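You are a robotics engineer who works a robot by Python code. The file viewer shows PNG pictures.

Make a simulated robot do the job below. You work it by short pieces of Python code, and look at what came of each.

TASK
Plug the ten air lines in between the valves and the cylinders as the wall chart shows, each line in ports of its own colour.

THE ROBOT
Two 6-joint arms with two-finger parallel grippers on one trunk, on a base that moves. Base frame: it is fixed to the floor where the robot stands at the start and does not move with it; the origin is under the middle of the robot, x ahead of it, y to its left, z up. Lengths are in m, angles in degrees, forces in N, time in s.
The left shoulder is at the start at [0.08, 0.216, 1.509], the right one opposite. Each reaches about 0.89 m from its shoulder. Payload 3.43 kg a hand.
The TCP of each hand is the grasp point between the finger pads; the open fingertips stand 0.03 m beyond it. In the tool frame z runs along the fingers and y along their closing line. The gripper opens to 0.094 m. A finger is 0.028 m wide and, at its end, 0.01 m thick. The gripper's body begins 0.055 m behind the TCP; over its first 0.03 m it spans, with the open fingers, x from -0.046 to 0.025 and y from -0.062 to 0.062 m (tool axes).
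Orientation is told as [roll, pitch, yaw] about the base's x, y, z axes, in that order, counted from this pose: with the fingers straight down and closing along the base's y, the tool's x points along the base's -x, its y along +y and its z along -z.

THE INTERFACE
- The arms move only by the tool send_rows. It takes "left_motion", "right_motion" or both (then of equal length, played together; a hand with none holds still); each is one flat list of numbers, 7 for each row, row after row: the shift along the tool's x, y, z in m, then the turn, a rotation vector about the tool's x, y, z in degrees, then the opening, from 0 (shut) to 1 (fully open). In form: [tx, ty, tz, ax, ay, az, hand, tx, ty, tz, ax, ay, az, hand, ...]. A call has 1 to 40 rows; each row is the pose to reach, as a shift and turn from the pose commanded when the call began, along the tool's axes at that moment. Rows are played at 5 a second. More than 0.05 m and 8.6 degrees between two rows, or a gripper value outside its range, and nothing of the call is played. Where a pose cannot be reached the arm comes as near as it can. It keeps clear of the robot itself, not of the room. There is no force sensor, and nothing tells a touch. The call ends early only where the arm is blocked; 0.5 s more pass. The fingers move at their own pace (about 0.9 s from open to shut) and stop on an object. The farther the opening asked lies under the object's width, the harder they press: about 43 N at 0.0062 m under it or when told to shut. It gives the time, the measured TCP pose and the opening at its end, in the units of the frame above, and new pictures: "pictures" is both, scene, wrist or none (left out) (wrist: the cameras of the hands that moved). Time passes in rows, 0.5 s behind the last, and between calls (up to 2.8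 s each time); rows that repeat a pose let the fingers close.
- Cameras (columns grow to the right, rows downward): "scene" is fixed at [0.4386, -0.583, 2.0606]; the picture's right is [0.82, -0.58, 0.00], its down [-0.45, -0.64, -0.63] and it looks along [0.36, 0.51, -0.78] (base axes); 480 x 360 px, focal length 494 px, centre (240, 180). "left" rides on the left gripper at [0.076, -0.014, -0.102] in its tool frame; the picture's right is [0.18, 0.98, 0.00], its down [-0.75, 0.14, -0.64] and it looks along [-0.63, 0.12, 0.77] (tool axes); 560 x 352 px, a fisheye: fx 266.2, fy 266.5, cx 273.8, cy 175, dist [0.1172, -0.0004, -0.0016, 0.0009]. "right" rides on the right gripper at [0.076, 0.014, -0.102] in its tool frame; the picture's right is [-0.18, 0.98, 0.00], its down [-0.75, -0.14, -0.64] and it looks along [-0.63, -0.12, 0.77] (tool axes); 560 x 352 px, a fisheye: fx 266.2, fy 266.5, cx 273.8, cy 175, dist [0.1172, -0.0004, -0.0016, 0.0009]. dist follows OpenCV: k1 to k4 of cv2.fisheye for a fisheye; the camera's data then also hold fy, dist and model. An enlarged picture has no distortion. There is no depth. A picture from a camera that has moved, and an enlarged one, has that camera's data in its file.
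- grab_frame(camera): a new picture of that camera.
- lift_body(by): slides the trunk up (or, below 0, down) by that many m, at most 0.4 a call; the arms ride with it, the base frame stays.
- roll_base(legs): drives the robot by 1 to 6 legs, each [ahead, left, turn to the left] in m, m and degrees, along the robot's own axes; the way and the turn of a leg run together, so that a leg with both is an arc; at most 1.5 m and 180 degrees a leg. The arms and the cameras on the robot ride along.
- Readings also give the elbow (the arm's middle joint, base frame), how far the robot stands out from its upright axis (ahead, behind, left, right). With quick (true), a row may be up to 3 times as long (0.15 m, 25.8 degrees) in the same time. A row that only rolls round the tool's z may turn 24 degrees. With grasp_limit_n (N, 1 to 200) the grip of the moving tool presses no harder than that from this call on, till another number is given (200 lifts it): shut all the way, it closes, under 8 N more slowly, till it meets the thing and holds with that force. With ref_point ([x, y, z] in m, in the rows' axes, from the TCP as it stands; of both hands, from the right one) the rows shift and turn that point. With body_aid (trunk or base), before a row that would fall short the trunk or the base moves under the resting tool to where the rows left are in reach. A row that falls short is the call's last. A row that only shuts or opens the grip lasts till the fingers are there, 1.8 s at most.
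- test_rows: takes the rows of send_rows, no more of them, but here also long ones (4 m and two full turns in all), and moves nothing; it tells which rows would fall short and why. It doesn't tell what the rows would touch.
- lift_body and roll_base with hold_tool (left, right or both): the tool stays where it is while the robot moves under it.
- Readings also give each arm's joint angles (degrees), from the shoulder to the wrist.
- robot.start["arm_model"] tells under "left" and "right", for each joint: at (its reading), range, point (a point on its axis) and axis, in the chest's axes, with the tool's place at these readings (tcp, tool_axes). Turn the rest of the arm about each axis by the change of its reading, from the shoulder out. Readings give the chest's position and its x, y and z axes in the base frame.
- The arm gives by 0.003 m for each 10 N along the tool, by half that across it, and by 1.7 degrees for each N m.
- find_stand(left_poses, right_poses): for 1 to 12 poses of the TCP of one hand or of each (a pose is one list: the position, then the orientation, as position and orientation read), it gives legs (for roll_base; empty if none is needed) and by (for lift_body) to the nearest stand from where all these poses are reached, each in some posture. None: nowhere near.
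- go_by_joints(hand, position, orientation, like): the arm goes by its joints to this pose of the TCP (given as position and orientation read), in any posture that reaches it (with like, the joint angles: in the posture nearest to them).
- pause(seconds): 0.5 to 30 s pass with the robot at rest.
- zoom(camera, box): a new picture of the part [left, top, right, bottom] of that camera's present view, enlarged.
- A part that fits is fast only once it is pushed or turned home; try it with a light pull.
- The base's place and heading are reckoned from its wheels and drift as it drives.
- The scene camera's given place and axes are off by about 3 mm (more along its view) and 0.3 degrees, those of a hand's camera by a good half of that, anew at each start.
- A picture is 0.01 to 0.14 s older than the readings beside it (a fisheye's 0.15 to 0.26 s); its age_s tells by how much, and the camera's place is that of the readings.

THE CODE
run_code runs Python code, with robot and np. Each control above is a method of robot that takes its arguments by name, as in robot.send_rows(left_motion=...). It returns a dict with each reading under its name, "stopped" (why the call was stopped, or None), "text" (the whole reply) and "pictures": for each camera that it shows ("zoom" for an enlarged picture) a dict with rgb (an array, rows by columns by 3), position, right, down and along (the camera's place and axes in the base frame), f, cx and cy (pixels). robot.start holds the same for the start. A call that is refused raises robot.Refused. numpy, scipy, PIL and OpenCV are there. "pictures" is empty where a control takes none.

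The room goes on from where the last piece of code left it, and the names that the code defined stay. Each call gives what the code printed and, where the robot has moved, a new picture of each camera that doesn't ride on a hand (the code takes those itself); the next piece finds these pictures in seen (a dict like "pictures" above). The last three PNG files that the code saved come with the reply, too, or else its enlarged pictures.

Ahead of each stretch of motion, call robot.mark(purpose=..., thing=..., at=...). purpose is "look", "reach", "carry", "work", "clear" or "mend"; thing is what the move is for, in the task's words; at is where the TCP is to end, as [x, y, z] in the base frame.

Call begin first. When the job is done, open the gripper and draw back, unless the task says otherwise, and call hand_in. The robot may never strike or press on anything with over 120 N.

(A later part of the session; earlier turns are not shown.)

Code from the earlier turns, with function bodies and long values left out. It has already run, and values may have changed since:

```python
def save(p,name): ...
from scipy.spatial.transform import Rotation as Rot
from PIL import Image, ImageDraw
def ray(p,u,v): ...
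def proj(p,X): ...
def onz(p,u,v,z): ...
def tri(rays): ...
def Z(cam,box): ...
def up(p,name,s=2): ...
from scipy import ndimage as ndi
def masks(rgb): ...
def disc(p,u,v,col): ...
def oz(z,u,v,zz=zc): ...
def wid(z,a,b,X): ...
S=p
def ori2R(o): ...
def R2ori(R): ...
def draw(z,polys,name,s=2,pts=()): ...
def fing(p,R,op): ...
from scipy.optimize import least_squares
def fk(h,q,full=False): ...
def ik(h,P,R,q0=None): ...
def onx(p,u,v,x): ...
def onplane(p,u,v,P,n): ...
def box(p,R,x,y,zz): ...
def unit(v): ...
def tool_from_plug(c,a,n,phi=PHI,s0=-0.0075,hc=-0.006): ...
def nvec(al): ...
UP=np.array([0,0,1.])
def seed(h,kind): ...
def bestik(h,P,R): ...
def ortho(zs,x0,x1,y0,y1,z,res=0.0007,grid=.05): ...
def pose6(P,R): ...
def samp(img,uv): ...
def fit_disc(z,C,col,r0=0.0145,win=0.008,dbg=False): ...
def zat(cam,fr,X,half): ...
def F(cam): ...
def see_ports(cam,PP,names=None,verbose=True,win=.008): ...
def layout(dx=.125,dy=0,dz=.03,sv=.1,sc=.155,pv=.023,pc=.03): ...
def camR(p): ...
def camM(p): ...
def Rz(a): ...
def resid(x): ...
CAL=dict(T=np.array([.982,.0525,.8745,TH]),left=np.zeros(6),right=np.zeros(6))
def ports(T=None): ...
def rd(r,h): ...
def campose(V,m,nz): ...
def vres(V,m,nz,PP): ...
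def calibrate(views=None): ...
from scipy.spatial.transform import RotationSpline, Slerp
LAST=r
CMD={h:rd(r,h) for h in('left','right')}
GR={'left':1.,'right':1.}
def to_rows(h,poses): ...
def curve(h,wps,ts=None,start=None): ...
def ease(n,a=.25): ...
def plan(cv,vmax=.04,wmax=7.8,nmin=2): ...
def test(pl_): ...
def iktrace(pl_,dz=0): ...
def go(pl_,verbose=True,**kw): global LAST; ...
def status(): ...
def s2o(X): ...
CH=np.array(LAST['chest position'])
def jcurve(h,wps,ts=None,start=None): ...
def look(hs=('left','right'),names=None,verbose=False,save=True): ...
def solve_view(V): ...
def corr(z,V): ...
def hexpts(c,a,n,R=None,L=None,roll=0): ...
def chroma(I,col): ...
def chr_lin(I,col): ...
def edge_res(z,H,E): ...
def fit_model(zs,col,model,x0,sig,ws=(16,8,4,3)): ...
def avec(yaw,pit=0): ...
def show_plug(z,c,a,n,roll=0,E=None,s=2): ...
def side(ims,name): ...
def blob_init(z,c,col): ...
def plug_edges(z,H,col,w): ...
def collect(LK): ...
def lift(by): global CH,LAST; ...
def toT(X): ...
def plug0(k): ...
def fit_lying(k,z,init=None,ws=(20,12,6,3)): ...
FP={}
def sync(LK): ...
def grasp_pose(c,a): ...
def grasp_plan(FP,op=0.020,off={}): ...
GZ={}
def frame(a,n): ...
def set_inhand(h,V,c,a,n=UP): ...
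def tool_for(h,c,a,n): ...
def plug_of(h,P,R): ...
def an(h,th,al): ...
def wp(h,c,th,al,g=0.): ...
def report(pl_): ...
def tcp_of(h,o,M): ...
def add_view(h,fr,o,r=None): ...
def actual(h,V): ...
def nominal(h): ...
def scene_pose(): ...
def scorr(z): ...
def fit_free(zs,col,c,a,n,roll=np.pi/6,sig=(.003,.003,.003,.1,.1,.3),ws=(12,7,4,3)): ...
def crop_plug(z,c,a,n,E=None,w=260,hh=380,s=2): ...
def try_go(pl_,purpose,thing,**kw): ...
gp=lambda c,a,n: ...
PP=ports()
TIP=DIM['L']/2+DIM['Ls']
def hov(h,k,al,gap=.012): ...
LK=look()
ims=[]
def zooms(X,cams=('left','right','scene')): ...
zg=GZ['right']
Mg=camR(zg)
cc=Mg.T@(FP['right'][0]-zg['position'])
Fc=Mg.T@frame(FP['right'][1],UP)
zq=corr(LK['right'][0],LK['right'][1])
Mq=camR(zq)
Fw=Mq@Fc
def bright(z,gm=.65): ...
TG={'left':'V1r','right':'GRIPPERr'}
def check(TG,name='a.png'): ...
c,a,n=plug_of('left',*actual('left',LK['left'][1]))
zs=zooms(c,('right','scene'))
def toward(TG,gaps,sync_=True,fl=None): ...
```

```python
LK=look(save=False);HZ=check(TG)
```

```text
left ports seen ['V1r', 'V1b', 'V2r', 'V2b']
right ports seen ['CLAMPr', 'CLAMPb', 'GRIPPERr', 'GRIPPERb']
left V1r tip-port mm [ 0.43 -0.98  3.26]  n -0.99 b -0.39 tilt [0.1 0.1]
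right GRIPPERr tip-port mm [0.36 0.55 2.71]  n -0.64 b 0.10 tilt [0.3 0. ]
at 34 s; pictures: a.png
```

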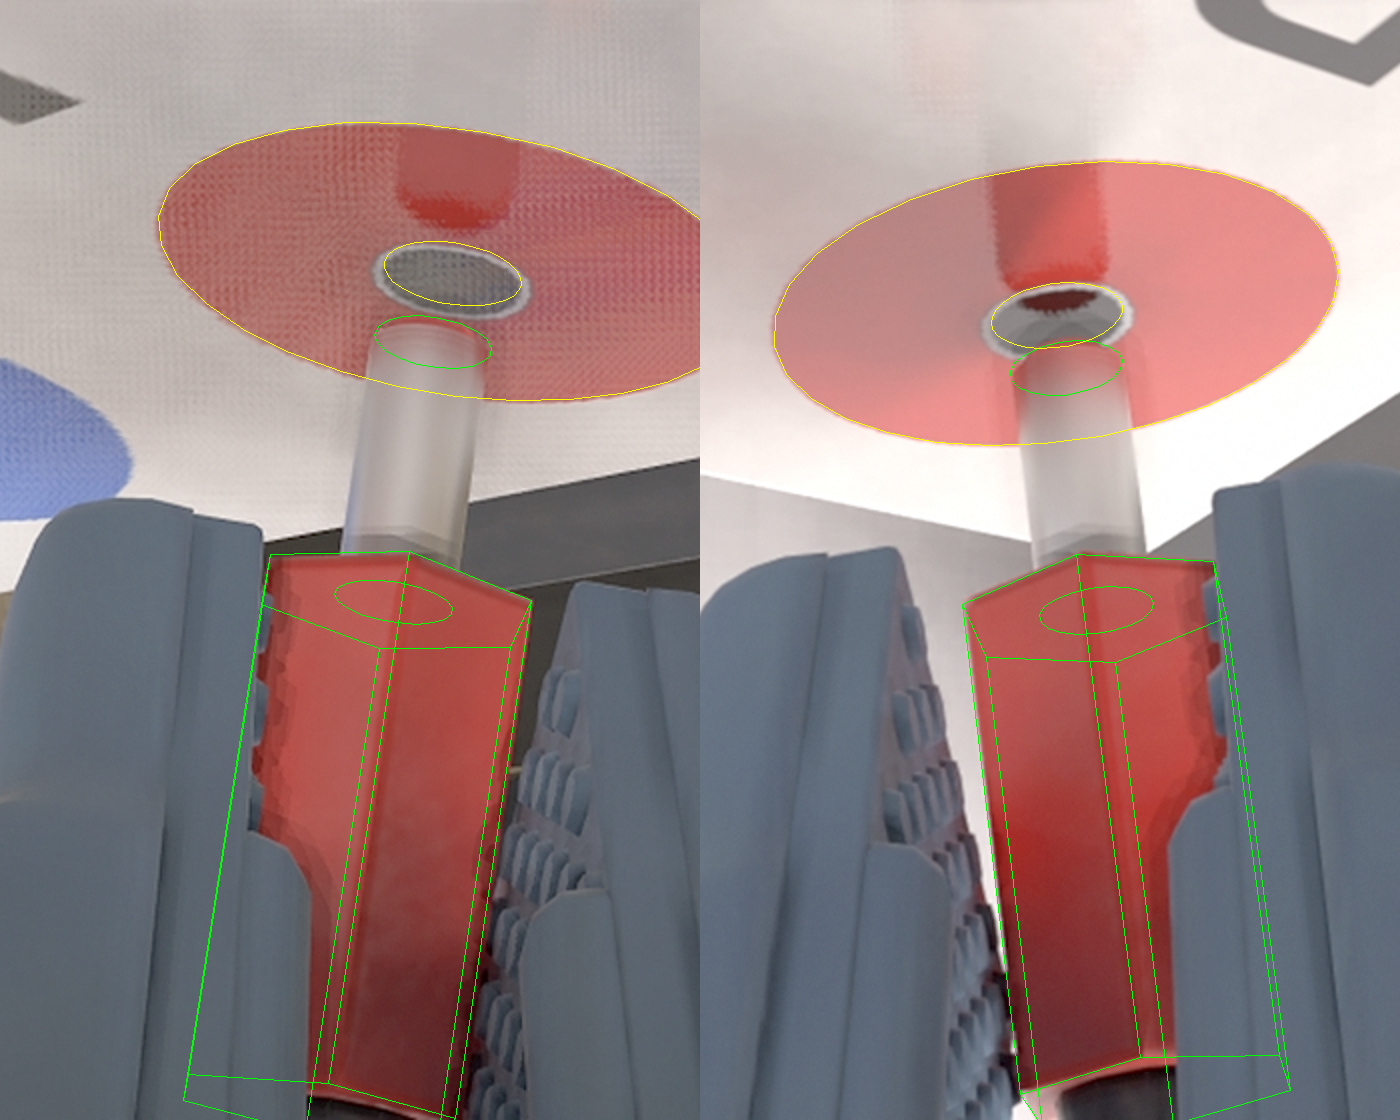

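```python
r=try_go(toward(TG,[.0015,-.001,-.004]),'work','red air line into V1 and GRIPPER')
```

```text
left [0.9536 0.2942 0.9195] err mm [-0.1  0.6  0.9] deg [-0.08 -0.26  0.17] open 0.0132 [21.9, 1.5, 0.0, 92.6, 42.3, -78.9, -71.2]
right [1.0815 0.2273 0.9493] err mm [0.5 0.8 0.5] deg [ 0.17  0.33 -0.1 ] open 0.0133 [-31.8, 37.1, 0.0, 47.7, 14.8, -47.2, -23.0]
chest [0.4376, 0.0487, 1.4393] t 34.9
at 35 s; pictures: scene
```

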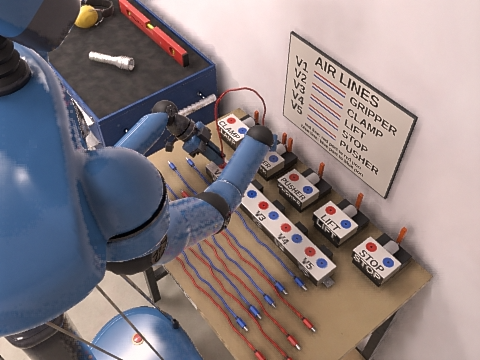

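```python
LK=look(save=False);HZ=check(TG)
```

```text
left ports seen ['V1r', 'V1b', 'V2r', 'V2b']
right ports seen ['GRIPPERr', 'GRIPPERb']
left V1r tip-port mm [ 0.71 -0.33 -2.66]  n -0.74 b 0.26 tilt [ 0.3 -0.1]
right GRIPPERr tip-port mm [ 0.15 -0.05 -2.81]  n -0.06 b -0.15 tilt [-0.3  0.1]
at 35 s; pictures: a.png
```

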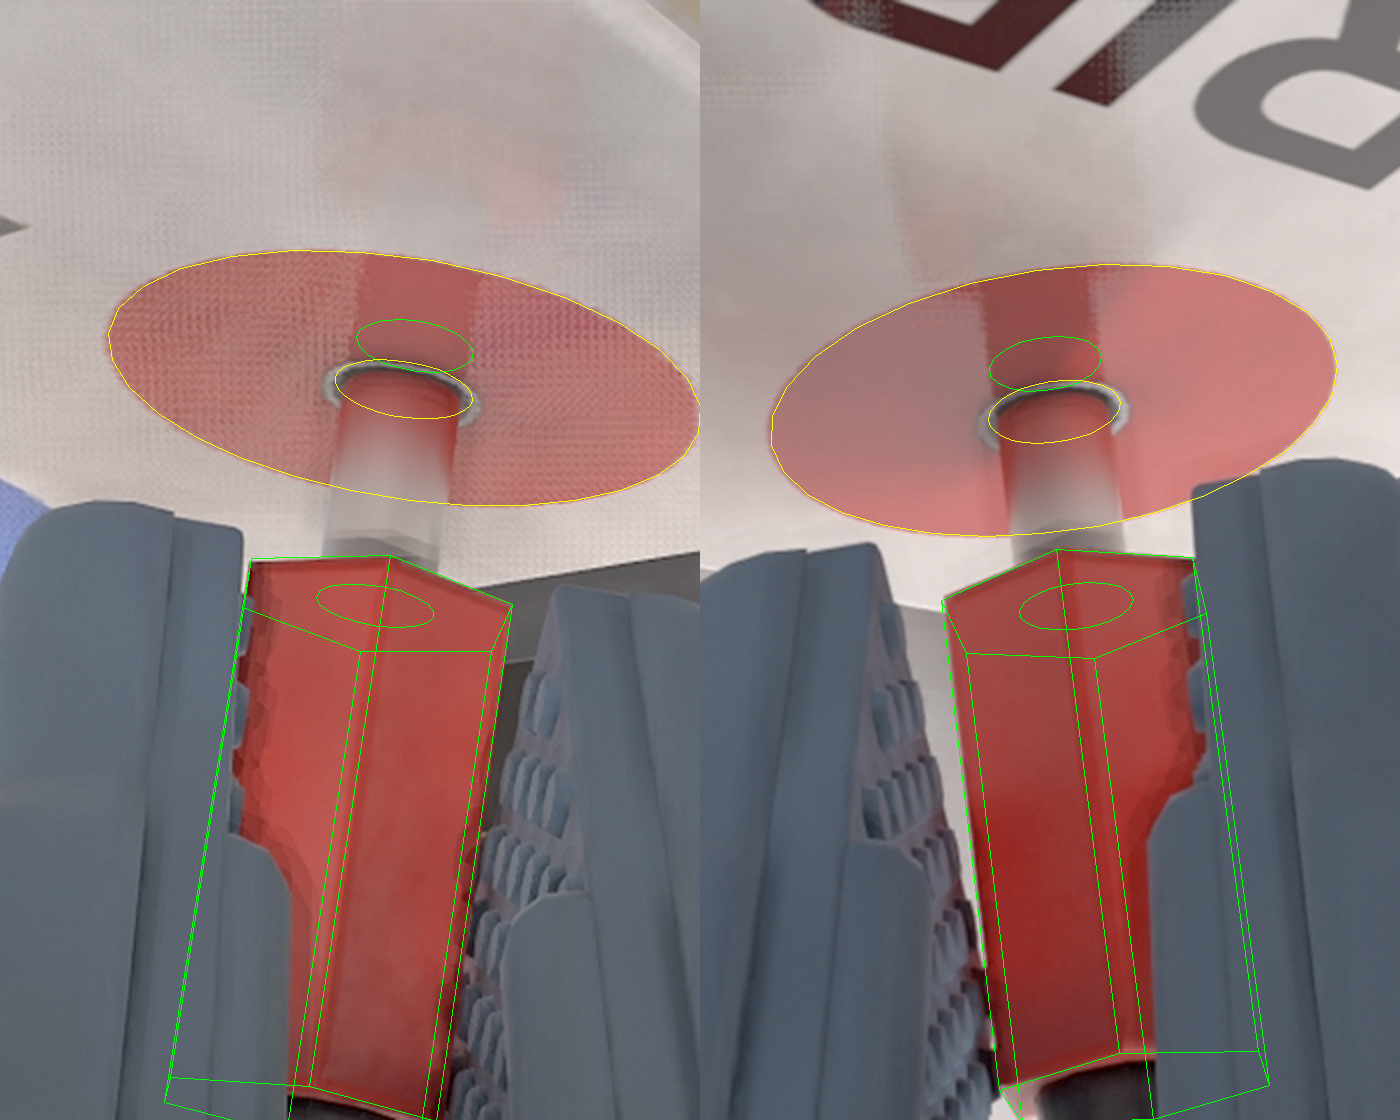

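```python
def vert(hs,dzs,g=0.): return {h:[(CMD[h][0]+UP*d,CMD[h][1],g) for d in dzs] for h in hs}
r=try_go(vert(TG,[-.004,-.008,-.011,-.013]),'work','red air line into V1 and GRIPPER')
```

```text
left [0.9526 0.2951 0.9095] err mm [-1.1  1.5  3.9] deg [-0.42 -0.77  0.31] open 0.0131 [22.1, 1.7, 0.0, 90.4, 43.2, -77.3, -72.8]
right [1.0798 0.2268 0.943 ] err mm [-1.2  0.3  7.2] deg [ 0.44 -0.42 -0.22] open 0.0133 [-31.7, 37.3, 0.0, 45.5, 15.5, -44.5, -24.0]
chest [0.4337, 0.0485, 1.4389] t 36.2
at 36 s; pictures: scene
```

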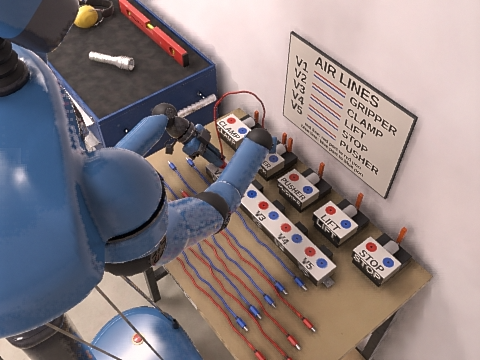

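```python
LK=look(save=False);HZ=check(TG);print({h:(actual(h,LK[h][1])[0]-CMD[h][0])*1e3 for h in TG})
```

```text
left ports seen []
right ports seen ['CLAMPr', 'CLAMPb', 'GRIPPERb']
left V1r tip-port mm [  1.47  -1.   -12.88]  n -1.75 b 0.33 tilt [ 0.7 -0.6]
right GRIPPERr tip-port mm [-0.07 -0.1  -9.66]  n 0.12 b -0.02 tilt [0.3 0.5]
{'left': array([ 0.9003, -0.5835,  3.7494]), 'right': array([-0.3757, -0.4731,  7.0898])}
at 36 s; pictures: a.png
```

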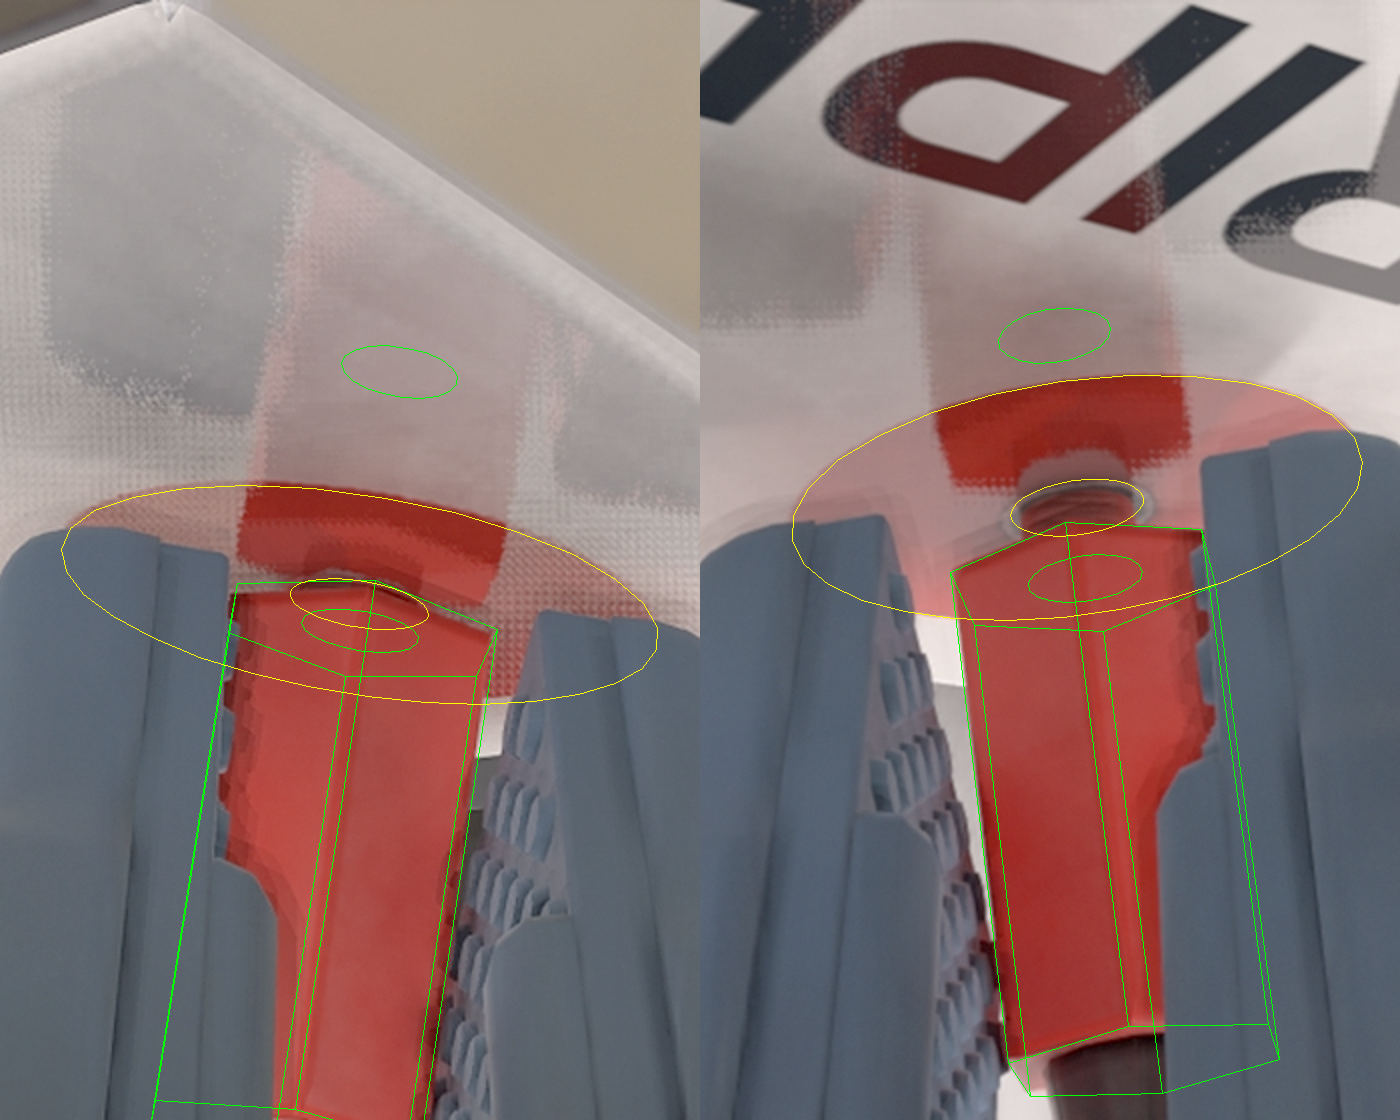

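```python
r=try_go({**vert(['left'],[-.001,-.002]),**vert(['right'],[-.002,-.004])},'work','red air line into V1 and GRIPPER')
```

```text
left [0.9537 0.2947 0.9079] err mm [-0.   1.1  4.3] deg [-0.59 -0.74  0.27] open 0.0131 [22.2, 1.8, 0.0, 89.8, 43.5, -77.2, -73.2]
right [1.0796 0.2266 0.9387] err mm [-1.4  0.1  6.9] deg [ 0.59 -0.24 -0.03] open 0.0133 [-31.7, 37.8, 0.0, 44.0, 16.0, -43.7, -24.5]
chest [0.4332, 0.0481, 1.4389] t 37.0
at 37 s; pictures: scene
```

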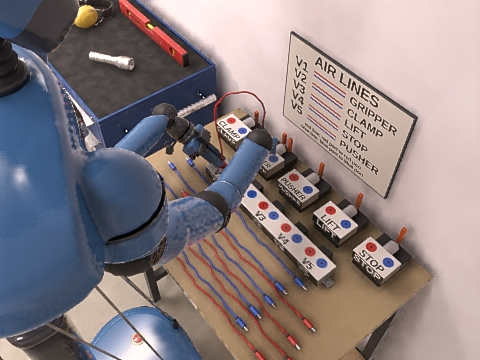

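```python
def disc_pts(z,C,col,w):
    # boundary pixels of a port disc, searched along image normals
    ang=np.linspace(0,2*np.pi,72,endpoint=False);D=np.stack([np.cos(ang),np.sin(ang),0*ang],1)
    q=proj(z,C+.015*D);tg=np.roll(q,-1,0)-np.roll(q,1,0);nn=np.stack([tg[:,1],-tg[:,0]],1);nn/=np.linalg.norm(nn,axis=1)[:,None]
    if np.mean(np.sum(nn*(q-q.mean(0)),1))<0: nn=-nn
    t=np.arange(-w-4,w+4.01,.5);I=samp(z['rgb'],q[:,None]+t[None,:,None]*nn[:,None]);out=[]
    ch=(I[...,0]-I[...,1]) if col=='r' else (I[...,2]-I[...,0]);lum=I[...,1] if col=='r' else I[...,0]
    for i in range(72):
        if np.isnan(ch[i]).any(): continue
        g=-np.gradient(ndi.gaussian_filter1d(ch[i],2));k=np.arange(7,len(t)-7)
        sat=(I[i].max(1)-I[i].min(1))/(I[i].max(1)+1)
        ok=(g[k]>=g[k-1])&(g[k]>=g[k+1])&(ch[i,k-7]-ch[i,k+7]>30)&(lum[i,k+7]>lum[i,k-7]+25)&(sat[k+7]<.2)&(sat[k-7]>.3)
        if not ok.any(): continue
        k=k[ok][np.argmax(g[k[ok]])];a_,b_=k-7,k+7
        f=np.clip((ch[i,a_:b_+1]-ch[i,b_])/(ch[i,a_]-ch[i,b_]),0,1)
        out.append((i,q[i]+nn[i]*(t[a_]+np.trapezoid(f,t[a_:b_+1])),nn[i]))
    return (D[[o[0] for o in out]],np.array([o[1] for o in out]),np.array([o[2] for o in out])) if len(out)>=12 else None
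def posed(z,V,nz,m=None):
    o,M=campose(V,CAL[V['h']] if m is None else m,nz);z=dict(z);z.update(position=o,right=M[:,0],down=M[:,1],along=M[:,2]);return z
def edge_view(h,verbose=True):
    fr=F(h);V=dict(h=h,o=np.array(fr['position']),M=camR(fr),ob={});V['tcp']=tcp_of(h,V['o'],V['M'])[0]
    PP=ports();nz=np.zeros(6);f0=posed(fr,V,nz);zs={}
    for k in PP:
        d=PP[k]-f0['position'];L=np.linalg.norm(d);u,v=proj(f0,PP[k])
        if L>.42 or -d[2]/L<.12 or not(-15<u<575 and -15<v<300): continue
        u=np.clip(u,46,514);v=np.clip(v,46,306);zs[k]=Z(h,[u-46,v-46,u+46,v+46])
    def res(x,E):
        out=[x[:3]/1e-3,x[3:]/np.radians(.12)]
        for k,(D,e,nn) in E.items(): out.append(np.sum((e-proj(posed(zs[k],V,x),PP[k]+.015*D))*nn,1)/1.0)
        return np.concatenate(out)
    E={}
    for w in(36,18,8,3):
        E={k:disc_pts(posed(z,V,nz),PP[k],k[-1],w) for k,z in zs.items()};E={k:e for k,e in E.items() if e is not None}
        if not E: break
        s=least_squares(res,nz,args=(E,),x_scale=1e-3,loss='cauchy',f_scale=max(1,w/4));nz=s.x
    V['fixed']=nz;V['E']={k:(e,{a:b for a,b in zs[k].items() if a!='rgb'}) for k,e in E.items()}
    if verbose:
        sd=np.sqrt(np.diag(np.linalg.inv(s.jac.T@s.jac)))[:3]*1e3 if E else None
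        print(h,{k:len(e[0]) for k,e in E.items()},'res px',np.median(abs(s.fun[6:])).round(2) if E else None,'nz',(nz[:3]*1e3).round(1),'sd',sd if sd is None else sd.round(2))
    return fr,V
_solve=solve_view
def solve_view(V): return V['fixed'] if 'fixed' in V else _solve(V)
EV=[]
def look(hs=('left','right'),save=False):
    out={h:edge_view(h) for h in hs}
    for h in hs:
        EV.append(out[h][1])
        if save: up(out[h][0],h+'.png')
    return out
LK=look();HZ=check(TG);print({h:(actual(h,LK[h][1])[0]-CMD[h][0])*1e3 for h in TG})
```

```text
left {'V1b': 52, 'V2r': 72, 'V3r': 70} res px 0.2 nz [ 0.3 -0.8  0.6] sd [0.37 0.46 0.19]
right {'V1r': 25, 'CLAMPr': 72, 'CLAMPb': 72, 'GRIPPERb': 72} res px 0.17 nz [0.8 0.7 0.2] sd [0.08 0.04 0.03]
left V1r tip-port mm [  1.56  -1.19 -14.57]  n -1.95 b 0.26 tilt [ 0.8 -0.7]
right GRIPPERr tip-port mm [ -0.04  -0.03 -13.48]  n 0.05 b 0.01 tilt [0.3 0.5]
{'left': array([ 0.953 , -0.6263,  3.9826]), 'right': array([-0.2712, -0.4072,  7.2946])}
at 37 s; pictures: a.png
```

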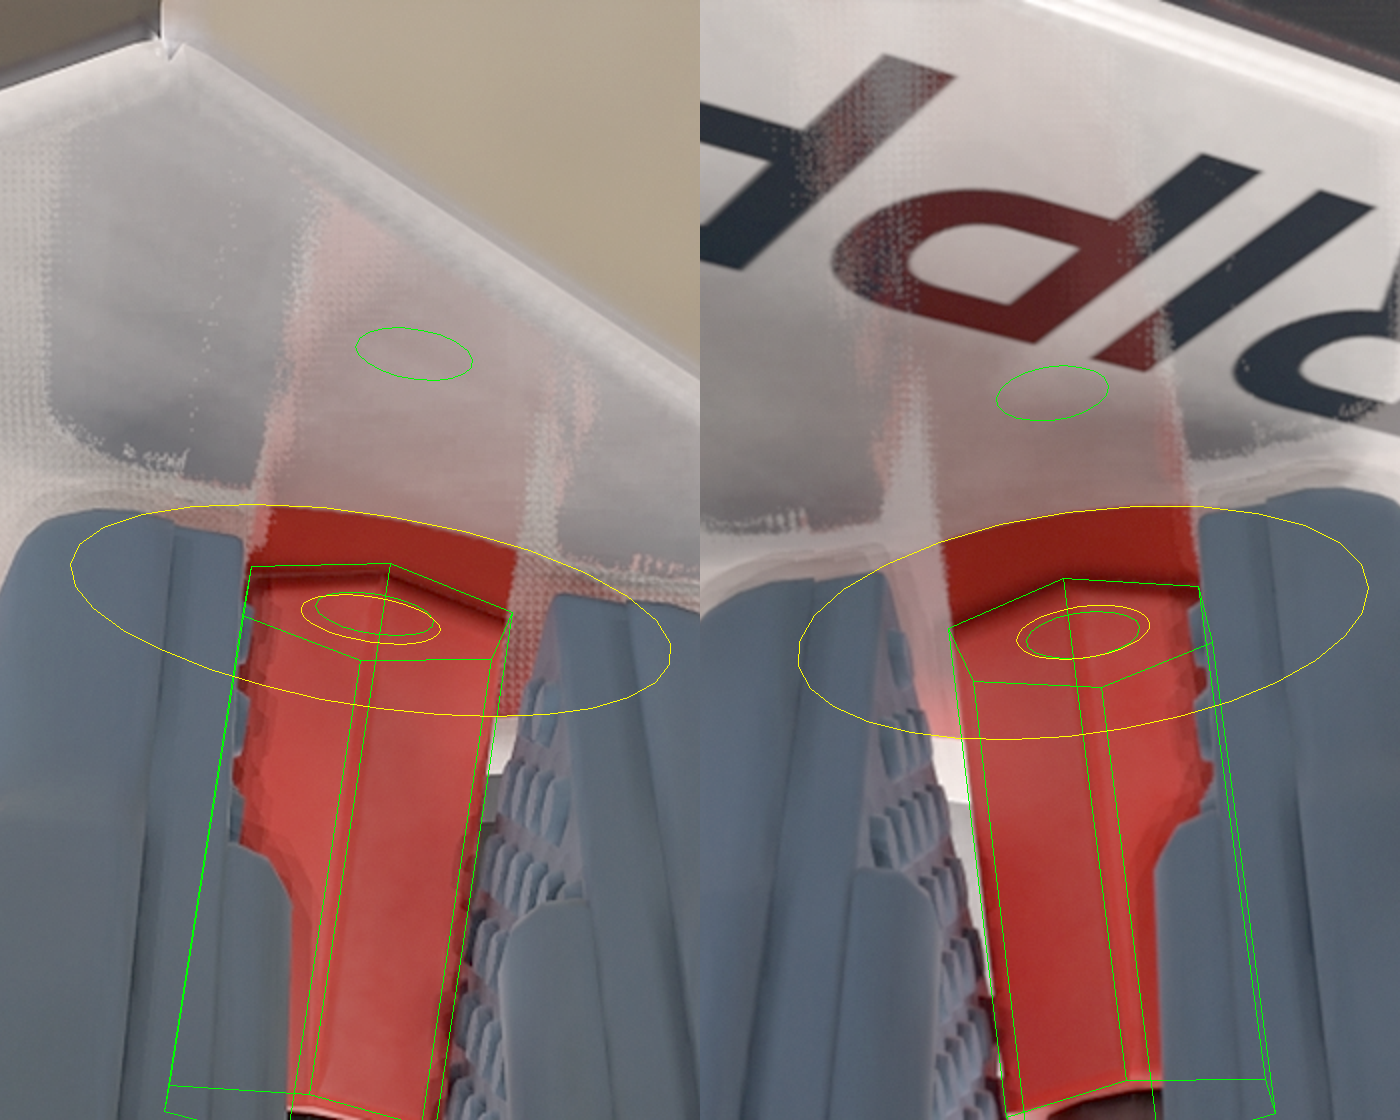

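```python
r=try_go(vert(TG,[-.0015,-.0025]),'work','red air line into V1 and GRIPPER')
```

```text
left [0.9536 0.2948 0.9077] err mm [-0.1  1.2  6.6] deg [-0.64 -0.98  0.21] open 0.0131 [22.3, 1.9, 0.0, 89.5, 43.6, -77.0, -73.5]
right [1.0794 0.2267 0.9387] err mm [-1.6  0.2  9.4] deg [ 0.56 -0.43 -0.16] open 0.0133 [-31.7, 37.9, 0.0, 43.7, 15.9, -43.3, -24.5]
chest [0.4336, 0.0488, 1.4392] t 37.5
at 38 s; pictures: scene
```

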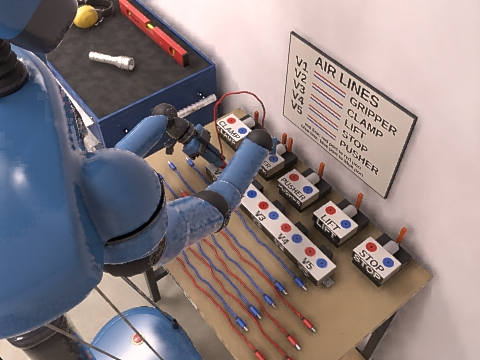

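```python
LK=look();HZ=check(TG);DEF={h:(actual(h,LK[h][1])[0]-CMD[h][0]) for h in TG};print({h:DEF[h]*1e3 for h in TG})
```

```text
left {'V1b': 52, 'V2r': 72, 'V3r': 71} res px 0.17 nz [ 1.3 -0.8 -1.2] sd [0.39 0.49 0.2 ]
right {'V1r': 25, 'CLAMPr': 72, 'CLAMPb': 72, 'GRIPPERb': 72} res px 0.18 nz [1.1 0.9 0.4] sd [0.09 0.04 0.04]
left V1r tip-port mm [  1.59  -1.2  -14.67]  n -1.97 b 0.27 tilt [ 0.9 -0.6]
right GRIPPERr tip-port mm [  0.04  -0.02 -13.56]  n -0.01 b -0.04 tilt [0.4 0.6]
{'left': array([ 0.9073, -0.6995,  6.3904]), 'right': array([-0.2676, -0.4451,  9.6706])}
at 38 s; pictures: a.png
```

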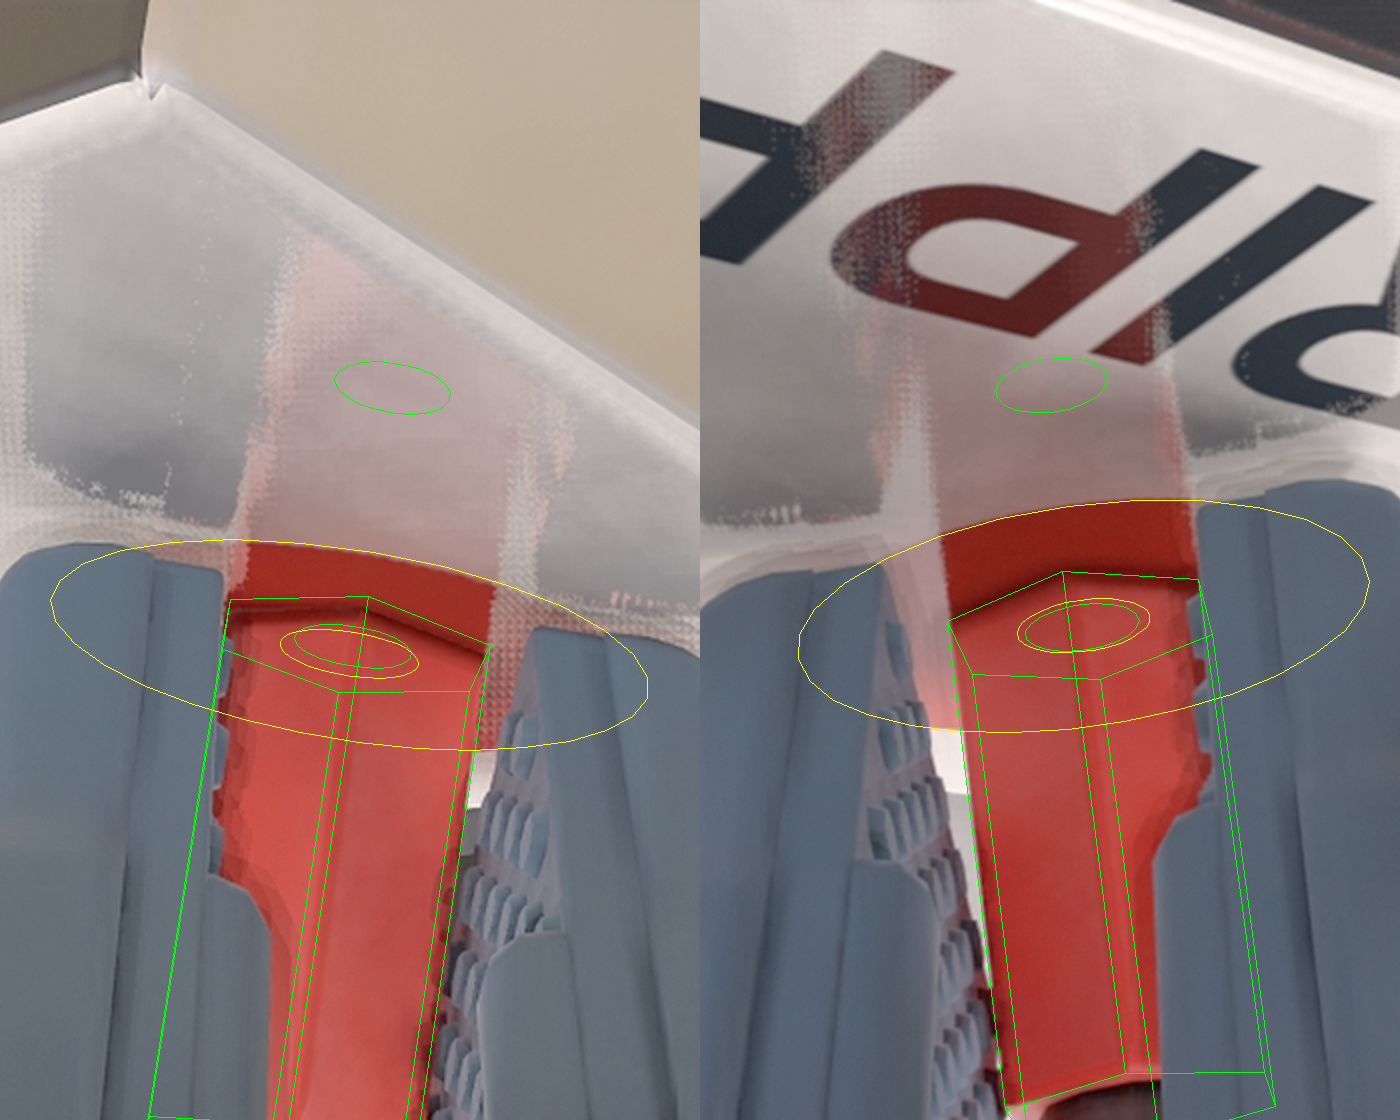

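```python
r=try_go({**vert(['left'],[.005,.0085,.0104]),**vert(['right'],[.007,.012,.0147])},'work','red air line, light pull')
```

```text
left [0.9548 0.2951 0.907 ] err mm [ 1.1  1.5 -4.5] deg [-0.34  0.29  0.2 ] open 0.0131 [21.9, 1.6, 0.0, 91.0, 42.5, -78.2, -71.9]
right [1.0801 0.2281 0.9387] err mm [-0.9  1.6 -5.3] deg [-0.23  0.79 -0.04] open 0.0133 [-31.7, 37.5, 0.0, 45.7, 15.2, -46.1, -23.6]
chest [0.4403, 0.0509, 1.4378] t 38.6
at 39 s; pictures: scene
```

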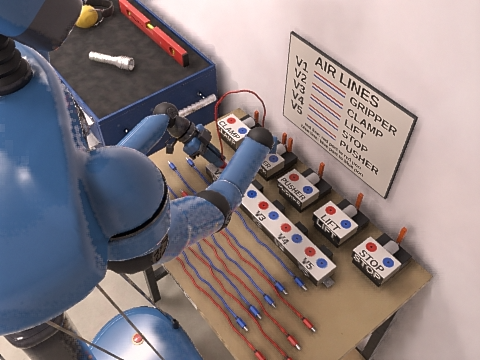

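```python
LK=look();HZ=check(TG);DEF={h:(actual(h,LK[h][1])[0]-CMD[h][0]) for h in TG};print({h:DEF[h]*1e3 for h in TG})
```

```text
left {'V1b': 52, 'V2r': 72, 'V3r': 72} res px 0.18 nz [-1.1  0.5 -0.9] sd [0.36 0.46 0.2 ]
right {'V1r': 24, 'CLAMPr': 72, 'CLAMPb': 72, 'GRIPPERb': 72} res px 0.18 nz [1.5 0.6 0.3] sd [0.09 0.04 0.04]
left V1r tip-port mm [  0.92  -0.48 -14.57]  n -0.99 b 0.31 tilt [-0.2 -0.4]
right GRIPPERr tip-port mm [ -0.1   -0.12 -13.52]  n 0.15 b -0.00 tilt [-0.8 -0.2]
{'left': array([ 1.0875, -0.1549, -3.5421]), 'right': array([ 0.5844,  0.0326, -4.4431])}
at 39 s; pictures: a.png
```

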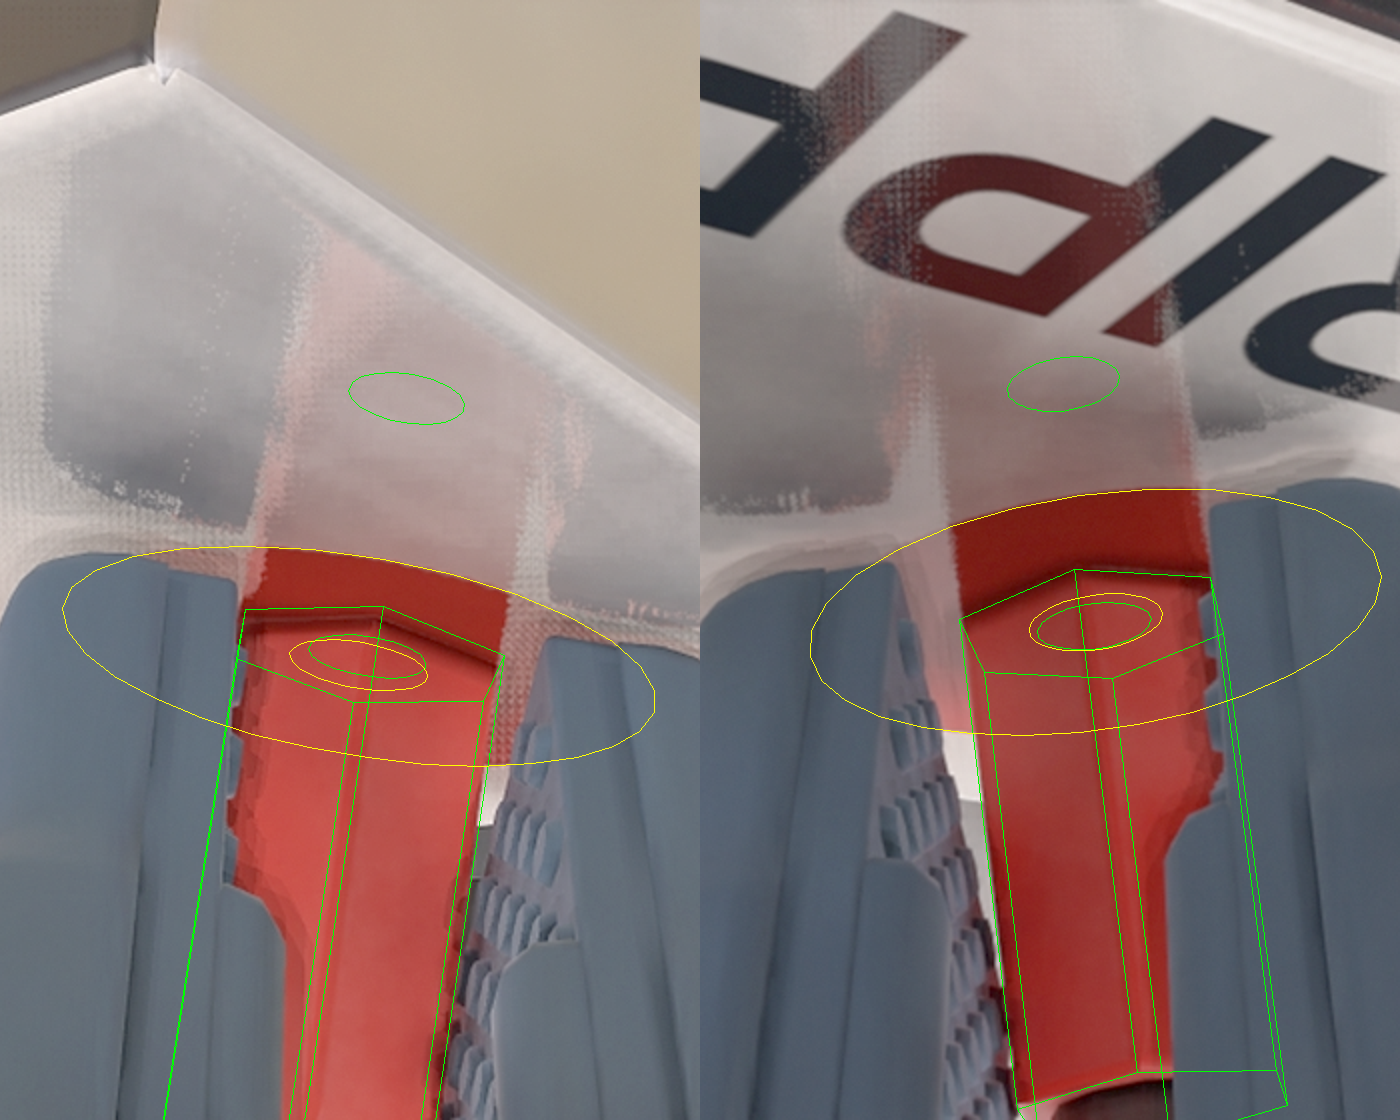

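```python
fr,V=LK['left'];fq=corr(fr,V);P,R=actual('left',V)
for u,v in((167,512),(232,392),(872,467),(919,578),(185,535),(905,592),(92,700),(958,700)):
    print((u,v),(R.T@(onplane(fq,u/2,v/2,P+R@np.array([.023,0,0]),R[:,0])-P)*1e3).round(0))
z=Z('scene',[150,70,310,190]);up(z,'a.png');za=scorr(z)
up(LK['right'][0],'b.png')
```

```text
(167, 512) [ 23. -47. -74.]
(232, 392) [ 23. -48. -56.]
(872, 467) [ 23.  47. -55.]
(919, 578) [ 23.  46. -74.]
(185, 535) [ 23. -44. -77.]
(905, 592) [ 23.  42. -76.]
(92, 700) [ 23. -46. -95.]
(958, 700) [ 23.  44. -91.]
at 39 s; pictures: a.png, b.png
```

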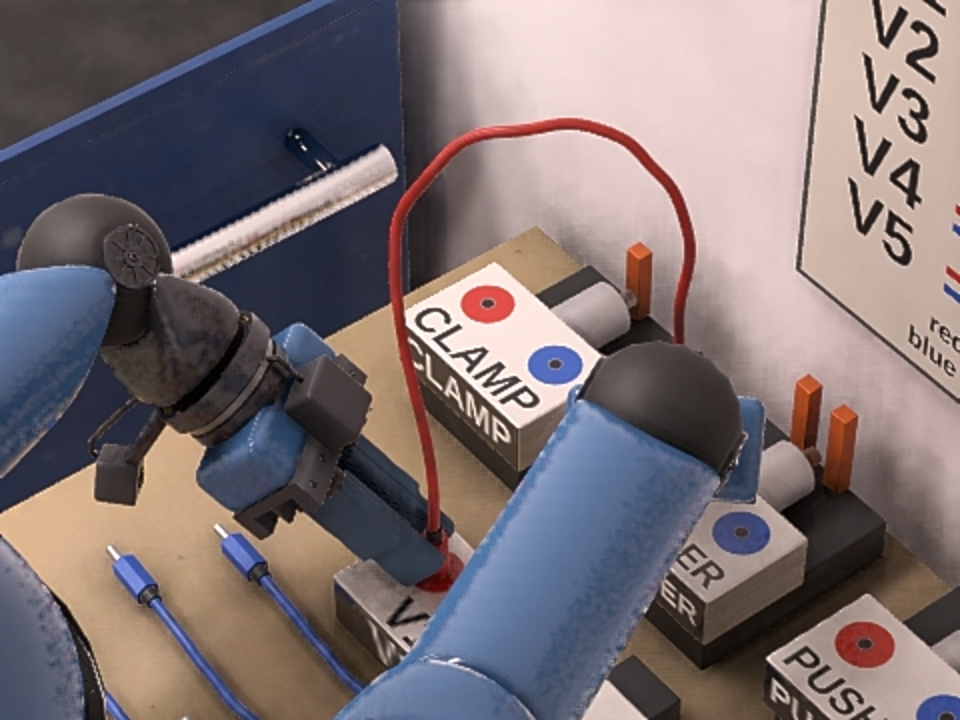

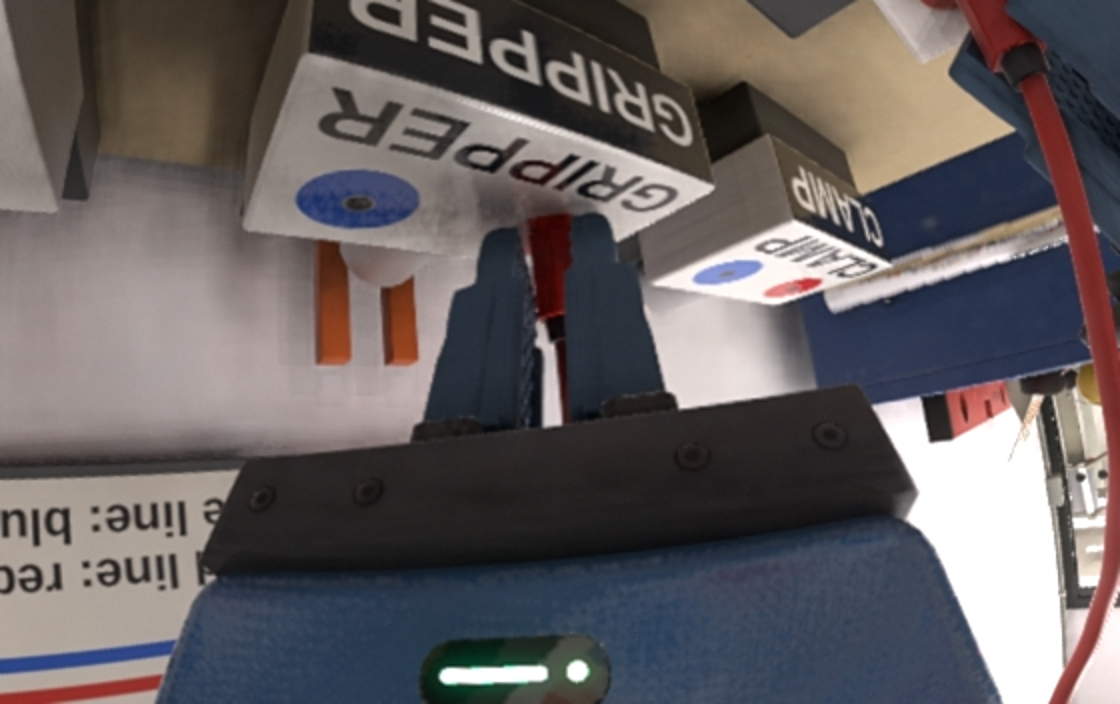

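```python
from scipy.optimize import minimize
def arch(A,B,L=.495,n=24):
    A=A+UP*.033;B=B+UP*.033;d=B-A;D=np.hypot(d[0],d[1]);e=np.r_[d[:2]/D,0];ds=L/n
    def pts(t):
        th=np.r_[np.pi/2,t,-np.pi/2];return np.r_[[[0,0]],np.cumsum(ds*np.stack([np.cos(th),np.sin(th)],1),0)],th
    s=minimize(lambda t:np.sum(np.diff(pts(t)[1])**2)/ds+150*ds*np.sum(pts(t)[0][:,1]),np.linspace(1.5,-1.5,n-2),constraints={'type':'eq','fun':lambda t:(pts(t)[0][-1]-[D,d[2]])*10},method='SLSQP')
    q=pts(s.x)[0];X=A+q[:,:1]*e+q[:,1:]*UP
    X=np.r_[[A-UP*.03],X,[B-UP*.03]];t=np.linspace(0,len(X)-1,100)
    return np.stack([np.interp(t,np.arange(len(X)),X[:,i]) for i in range(3)],1)
ARCH={'V1r':arch(PP['V1r'],PP['GRIPPERr'])}
draw(za,[ARCH['V1r']],'a.png');print(ARCH['V1r'][::8])
BOX={'fing':((-.014,.014),None,(-.055,.03)),'body':((-.025,.025),(-.047,.047),(-.125,-.055)),'bump':((-.046,-.02),(-.02,.02),(-.125,-.075)),'cam':((.06,.092),(-.03,.03),(-.118,-.086))}
def dbox(Q,lo,hi): return np.linalg.norm(np.maximum(np.maximum(np.array(lo)-Q,Q-np.array(hi)),0),axis=1)
def dseg(X,A,B):
    t=np.clip((X-A)@(B-A)/((B-A)@(B-A)),0,1);return np.linalg.norm(X-A-t[:,None]*(B-A),axis=1)
def hand_dist(h,P,R,g,q,X):
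    Q=(X-P)@R;o=max(g*.047,.0066);s=-1 if h=='left' else 1;d={}
    Qa=Q.copy();Qa[:,1]=abs(Q[:,1]);d['fing']=dbox(Qa,(-.014,o,-.055),(.014,o+.012,.03))
    for k in('body','bump'): b=BOX[k];d[k]=dbox(Q,[x[0] for x in b],[x[1] for x in b])
    d['cam']=np.minimum(np.linalg.norm(Q-[.078,s*.0143,-.104],axis=1)-.019,dseg(Q,np.array([.078,s*.0143,-.104]),np.array([.03,0,-.135]))-.006)
    d['wrist']=dseg(Q,np.array([0,0,-.13]),np.array([0,0,-.205]))-.038
    if q is not None: d['fore']=dseg(X,fk(h,q,True)[2][4]+CH,P-.205*R[:,2])-.042
    k=min(d,key=lambda k:d[k].min());return d[k].min(),k
def blocks():
    out=[];T=CAL['T']
    def top(x0,x1,y0,y1,z):
        g=np.array([[x,y,z] for x in np.linspace(x0,x1,max(2,int((x1-x0)/.008))) for y in np.linspace(y0,y1,max(2,int((y1-y0)/.008)))]);out.append(T[:3]+g@Rz(T[3]).T)
    top(-.045,.024,-.254,.254,0)
    for i in range(5): top(.08,.146,(2-i)*.155-.055,(2-i)*.155+.055,.03);top(.205,.215,(2-i)*.155-.015,(2-i)*.155+.015,.075)
    return np.concatenate(out)
BL=blocks()
def clear(pl_,arches=None,step=1):
    X=np.concatenate(list((arches or ARCH).values()))
    for h,ps in pl_.items():
        q=LAST[h+'_joint angles'];s='';s2='';ms=[]
        for P,R,g in ps[::step]:
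            q,e,m=ik(h,P-CH,R,q);ms.append('X' if e>3e-3 else round(m))
            d,k=hand_dist(h,P,R,g,q,X);s+=f'{d*1e3:.0f}{k[:2]} ' if d<.03 else '. '
            d,k=hand_dist(h,P,R,g,q,BL);s2+=f'{d*1e3:.0f}{k[:2]} ' if d<.03 else '. '
        print(h,'limit',ms,'\n  lines ',s,'\n  blocks',s2)
S0_,HC=-.0066,-.0066;OPEN=.021/.094
def yawed(a,deg): return Rz(np.radians(deg))@a
def release(h,dz,back=.035,op=.023):
    P,R=CMD[h];P=P+UP*dz;g=op/.094
    return [(P,R,g),(P,R,g),(P-R[:,2]*.004+UP*.001,R,g)],(P-R[:,2]*back,R,g)
def chain(pre,cv,**kw):
    pl_=plan(cv,**kw);return {h:pre[h]+pl_[h] for h in cv}
YAW={'left':-5,'right':4}
pre={};cv={}
for h in('left','right'):
    pre[h],w1=release(h,DEF[h][2]);c,a=plug0(('b4',h));a=yawed(a,YAW[h]);P,R=grasp_pose(c+UP*.035,a)
    if h=='left': mid=tool_from_plug(np.array([.885,.345,.915]),*an(h,48,72))+(OPEN,)
    else: mid=tool_from_plug(np.array([.96,.0,.96]),*an(h,50,-65))+(OPEN,)
    cv[h]=jcurve(h,[w1,mid,(P,R,OPEN)],ts=[.14,.56,1],start=pre[h][-1])
pl_=chain(pre,cv);clear(pl_);print(len(pl_['left']));test(pl_)
```

```text
[[0.9695 0.2755 0.8797]
 [0.9693 0.2756 0.9323]
 [0.9629 0.2772 0.9752]
 [0.9557 0.2789 1.0178]
 [0.9558 0.2789 1.061 ]
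 [0.9708 0.2752 1.1008]
 [1.0033 0.2672 1.1269]
 [1.0443 0.2571 1.1279]
 [1.0782 0.2487 1.1036]
 [1.0961 0.2443 1.0648]
 [1.1    0.2434 1.0218]
 [1.0974 0.244  0.9786]
 [1.0964 0.2443 0.9333]]
left limit [37, 37, 36, 36, 36, 35, 35, 33, 32, 29, 26, 22, 18, 14, 10, 8, 6, 5, 6, 6, 7, 8, 9, 11, 13, 15, 17, 18, 19, 19] 
  lines  11fi 11fi 11fi 11fi 10fi 10fi 11fi 16fi 20fi 20fi 23fi 29fi . . . . . . . . 28bu 22bo 11bo 7bo 8bo 9bo 9bo 10bo 11bo 11bo  
  blocks 1fi 1fi 4fi 5fi 6fi 9fi 13fi 18fi 24fi 29fi . . . . . . . . . . . . . . . . . . . . 
right limit [42, 42, 45, 45, 46, 48, 51, 54, 58, 57, 50, 42, 33, 23, 15, 8, 4, 3, 3, 4, 4, 5, 6, 7, 9, 10, 12, 13, 14, 14] 
  lines  11fi 11fi 11fi 11fi 11fi 11fi 11fi 13fi 18fi 29fi . . . . . . . . . . . . . . . . . . . .  
  blocks 2fi 2fi 6fi 6fi 8fi 11fi 16fi 21fi 27fi . . . . . . . . . . . . . . 21fi 15fi 10fi 6fi 7fi 6fi 6fi 
30
every row is in reach
at 39 s; pictures: scene, a.png
```

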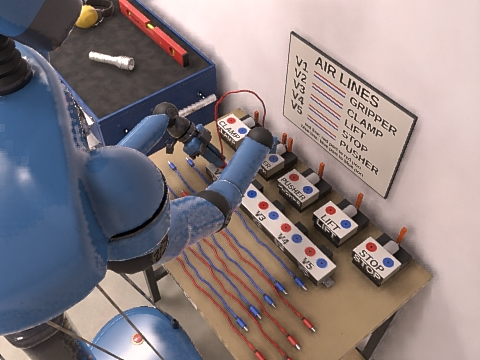

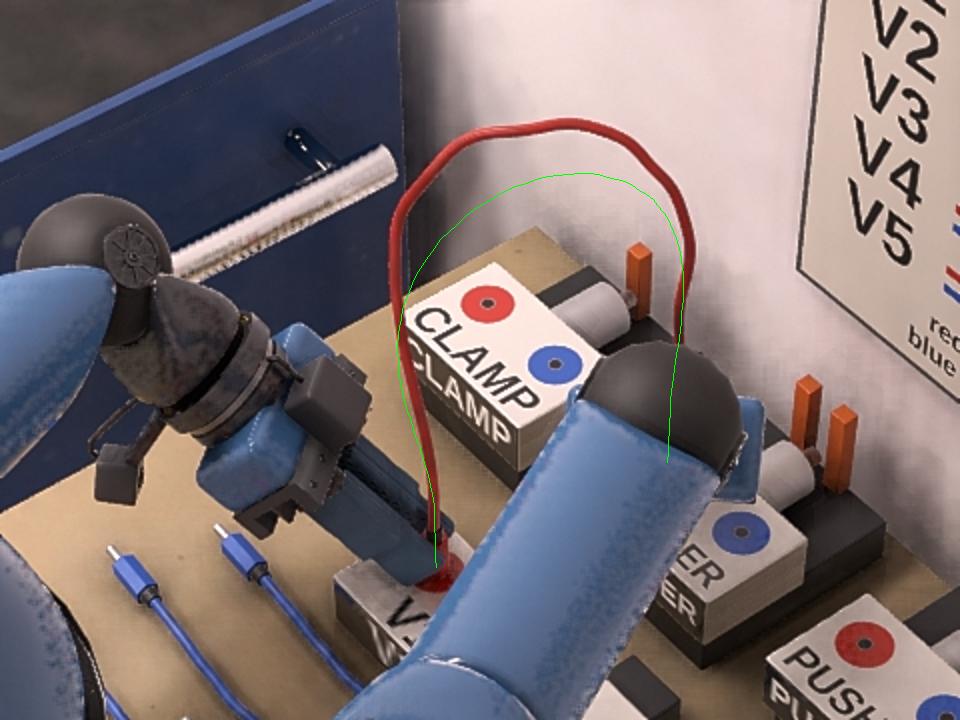

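```python
def let_go(hs,dz,thing,back=.035,op=.023):
    pl_={}
    for h in hs:
        P,R=CMD[h];P=P+UP*dz[h];g=op/.094
        pl_[h]=[(P,R,0.),(P,R,g)]+[(P-R[:,2]*back*f,R,g) for f in(.2,.6,1)]
    return try_go(pl_,'clear',thing,verbose=False)
let_go(TG,{h:DEF[h][2] for h in TG},'red air line')
cv={}
for h in('left','right'):
    c,a=plug0(('b4',h));a=yawed(a,YAW[h]);P,R=grasp_pose(c+UP*.035,a);g=GR[h]
    if h=='left': mid=tool_from_plug(np.array([.885,.345,.915]),*an(h,48,72))+(g,)
    else: mid=tool_from_plug(np.array([.955,.0,.96]),*an(h,50,-65))+(g,)
    cv[h]=jcurve(h,[mid,(P,R,g)],ts=[.5,1])
pl_=plan(cv);clear(pl_)
r=try_go(pl_,'reach','blue air line (both plugs)')
```

```text
left limit [31, 30, 27, 24, 21, 17, 13, 10, 8, 6, 6, 5, 6, 6, 7, 8, 10, 12, 14, 16, 18, 19, 19] 
  lines  21fi 22fi 24fi 29fi . . . . . . . . . . 28bu 18bo 7bo 8bo 9bo 9bo 10bo 11bo 11bo  
  blocks 26fi 27fi 28fi 29fi . . . . . . . . . . . . . . . . . . . 
right limit [59, 57, 53, 46, 39, 30, 22, 15, 9, 5, 3, 3, 3, 3, 4, 5, 6, 8, 9, 11, 13, 13, 14] 
  lines  21fi 27fi . . . . . . . . . . . . . . . . . . . . .  
  blocks 29fi . . . . . . . . . . . . . . . 27fi 18fi 11fi 8fi 6fi 5fi 5fi 
left [0.9026 0.346  0.9033] err mm [-1.2 -0.2 -1.6] deg [-0.19  0.14  0.35] open 0.023 [-11.1, 5.5, 0.0, 82.9, -49.2, -96.0, -82.9]
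right [ 0.9136 -0.1491  0.9068] err mm [-3.8  2.2  1.9] deg [ 0.25  0.42 -0.46] open 0.0236 [-24.3, 10.5, 0.0, 77.0, -47.8, -102.3, -76.5]
chest [0.4364, 0.0506, 1.4385] t 45.7
at 46 s; pictures: scene
```

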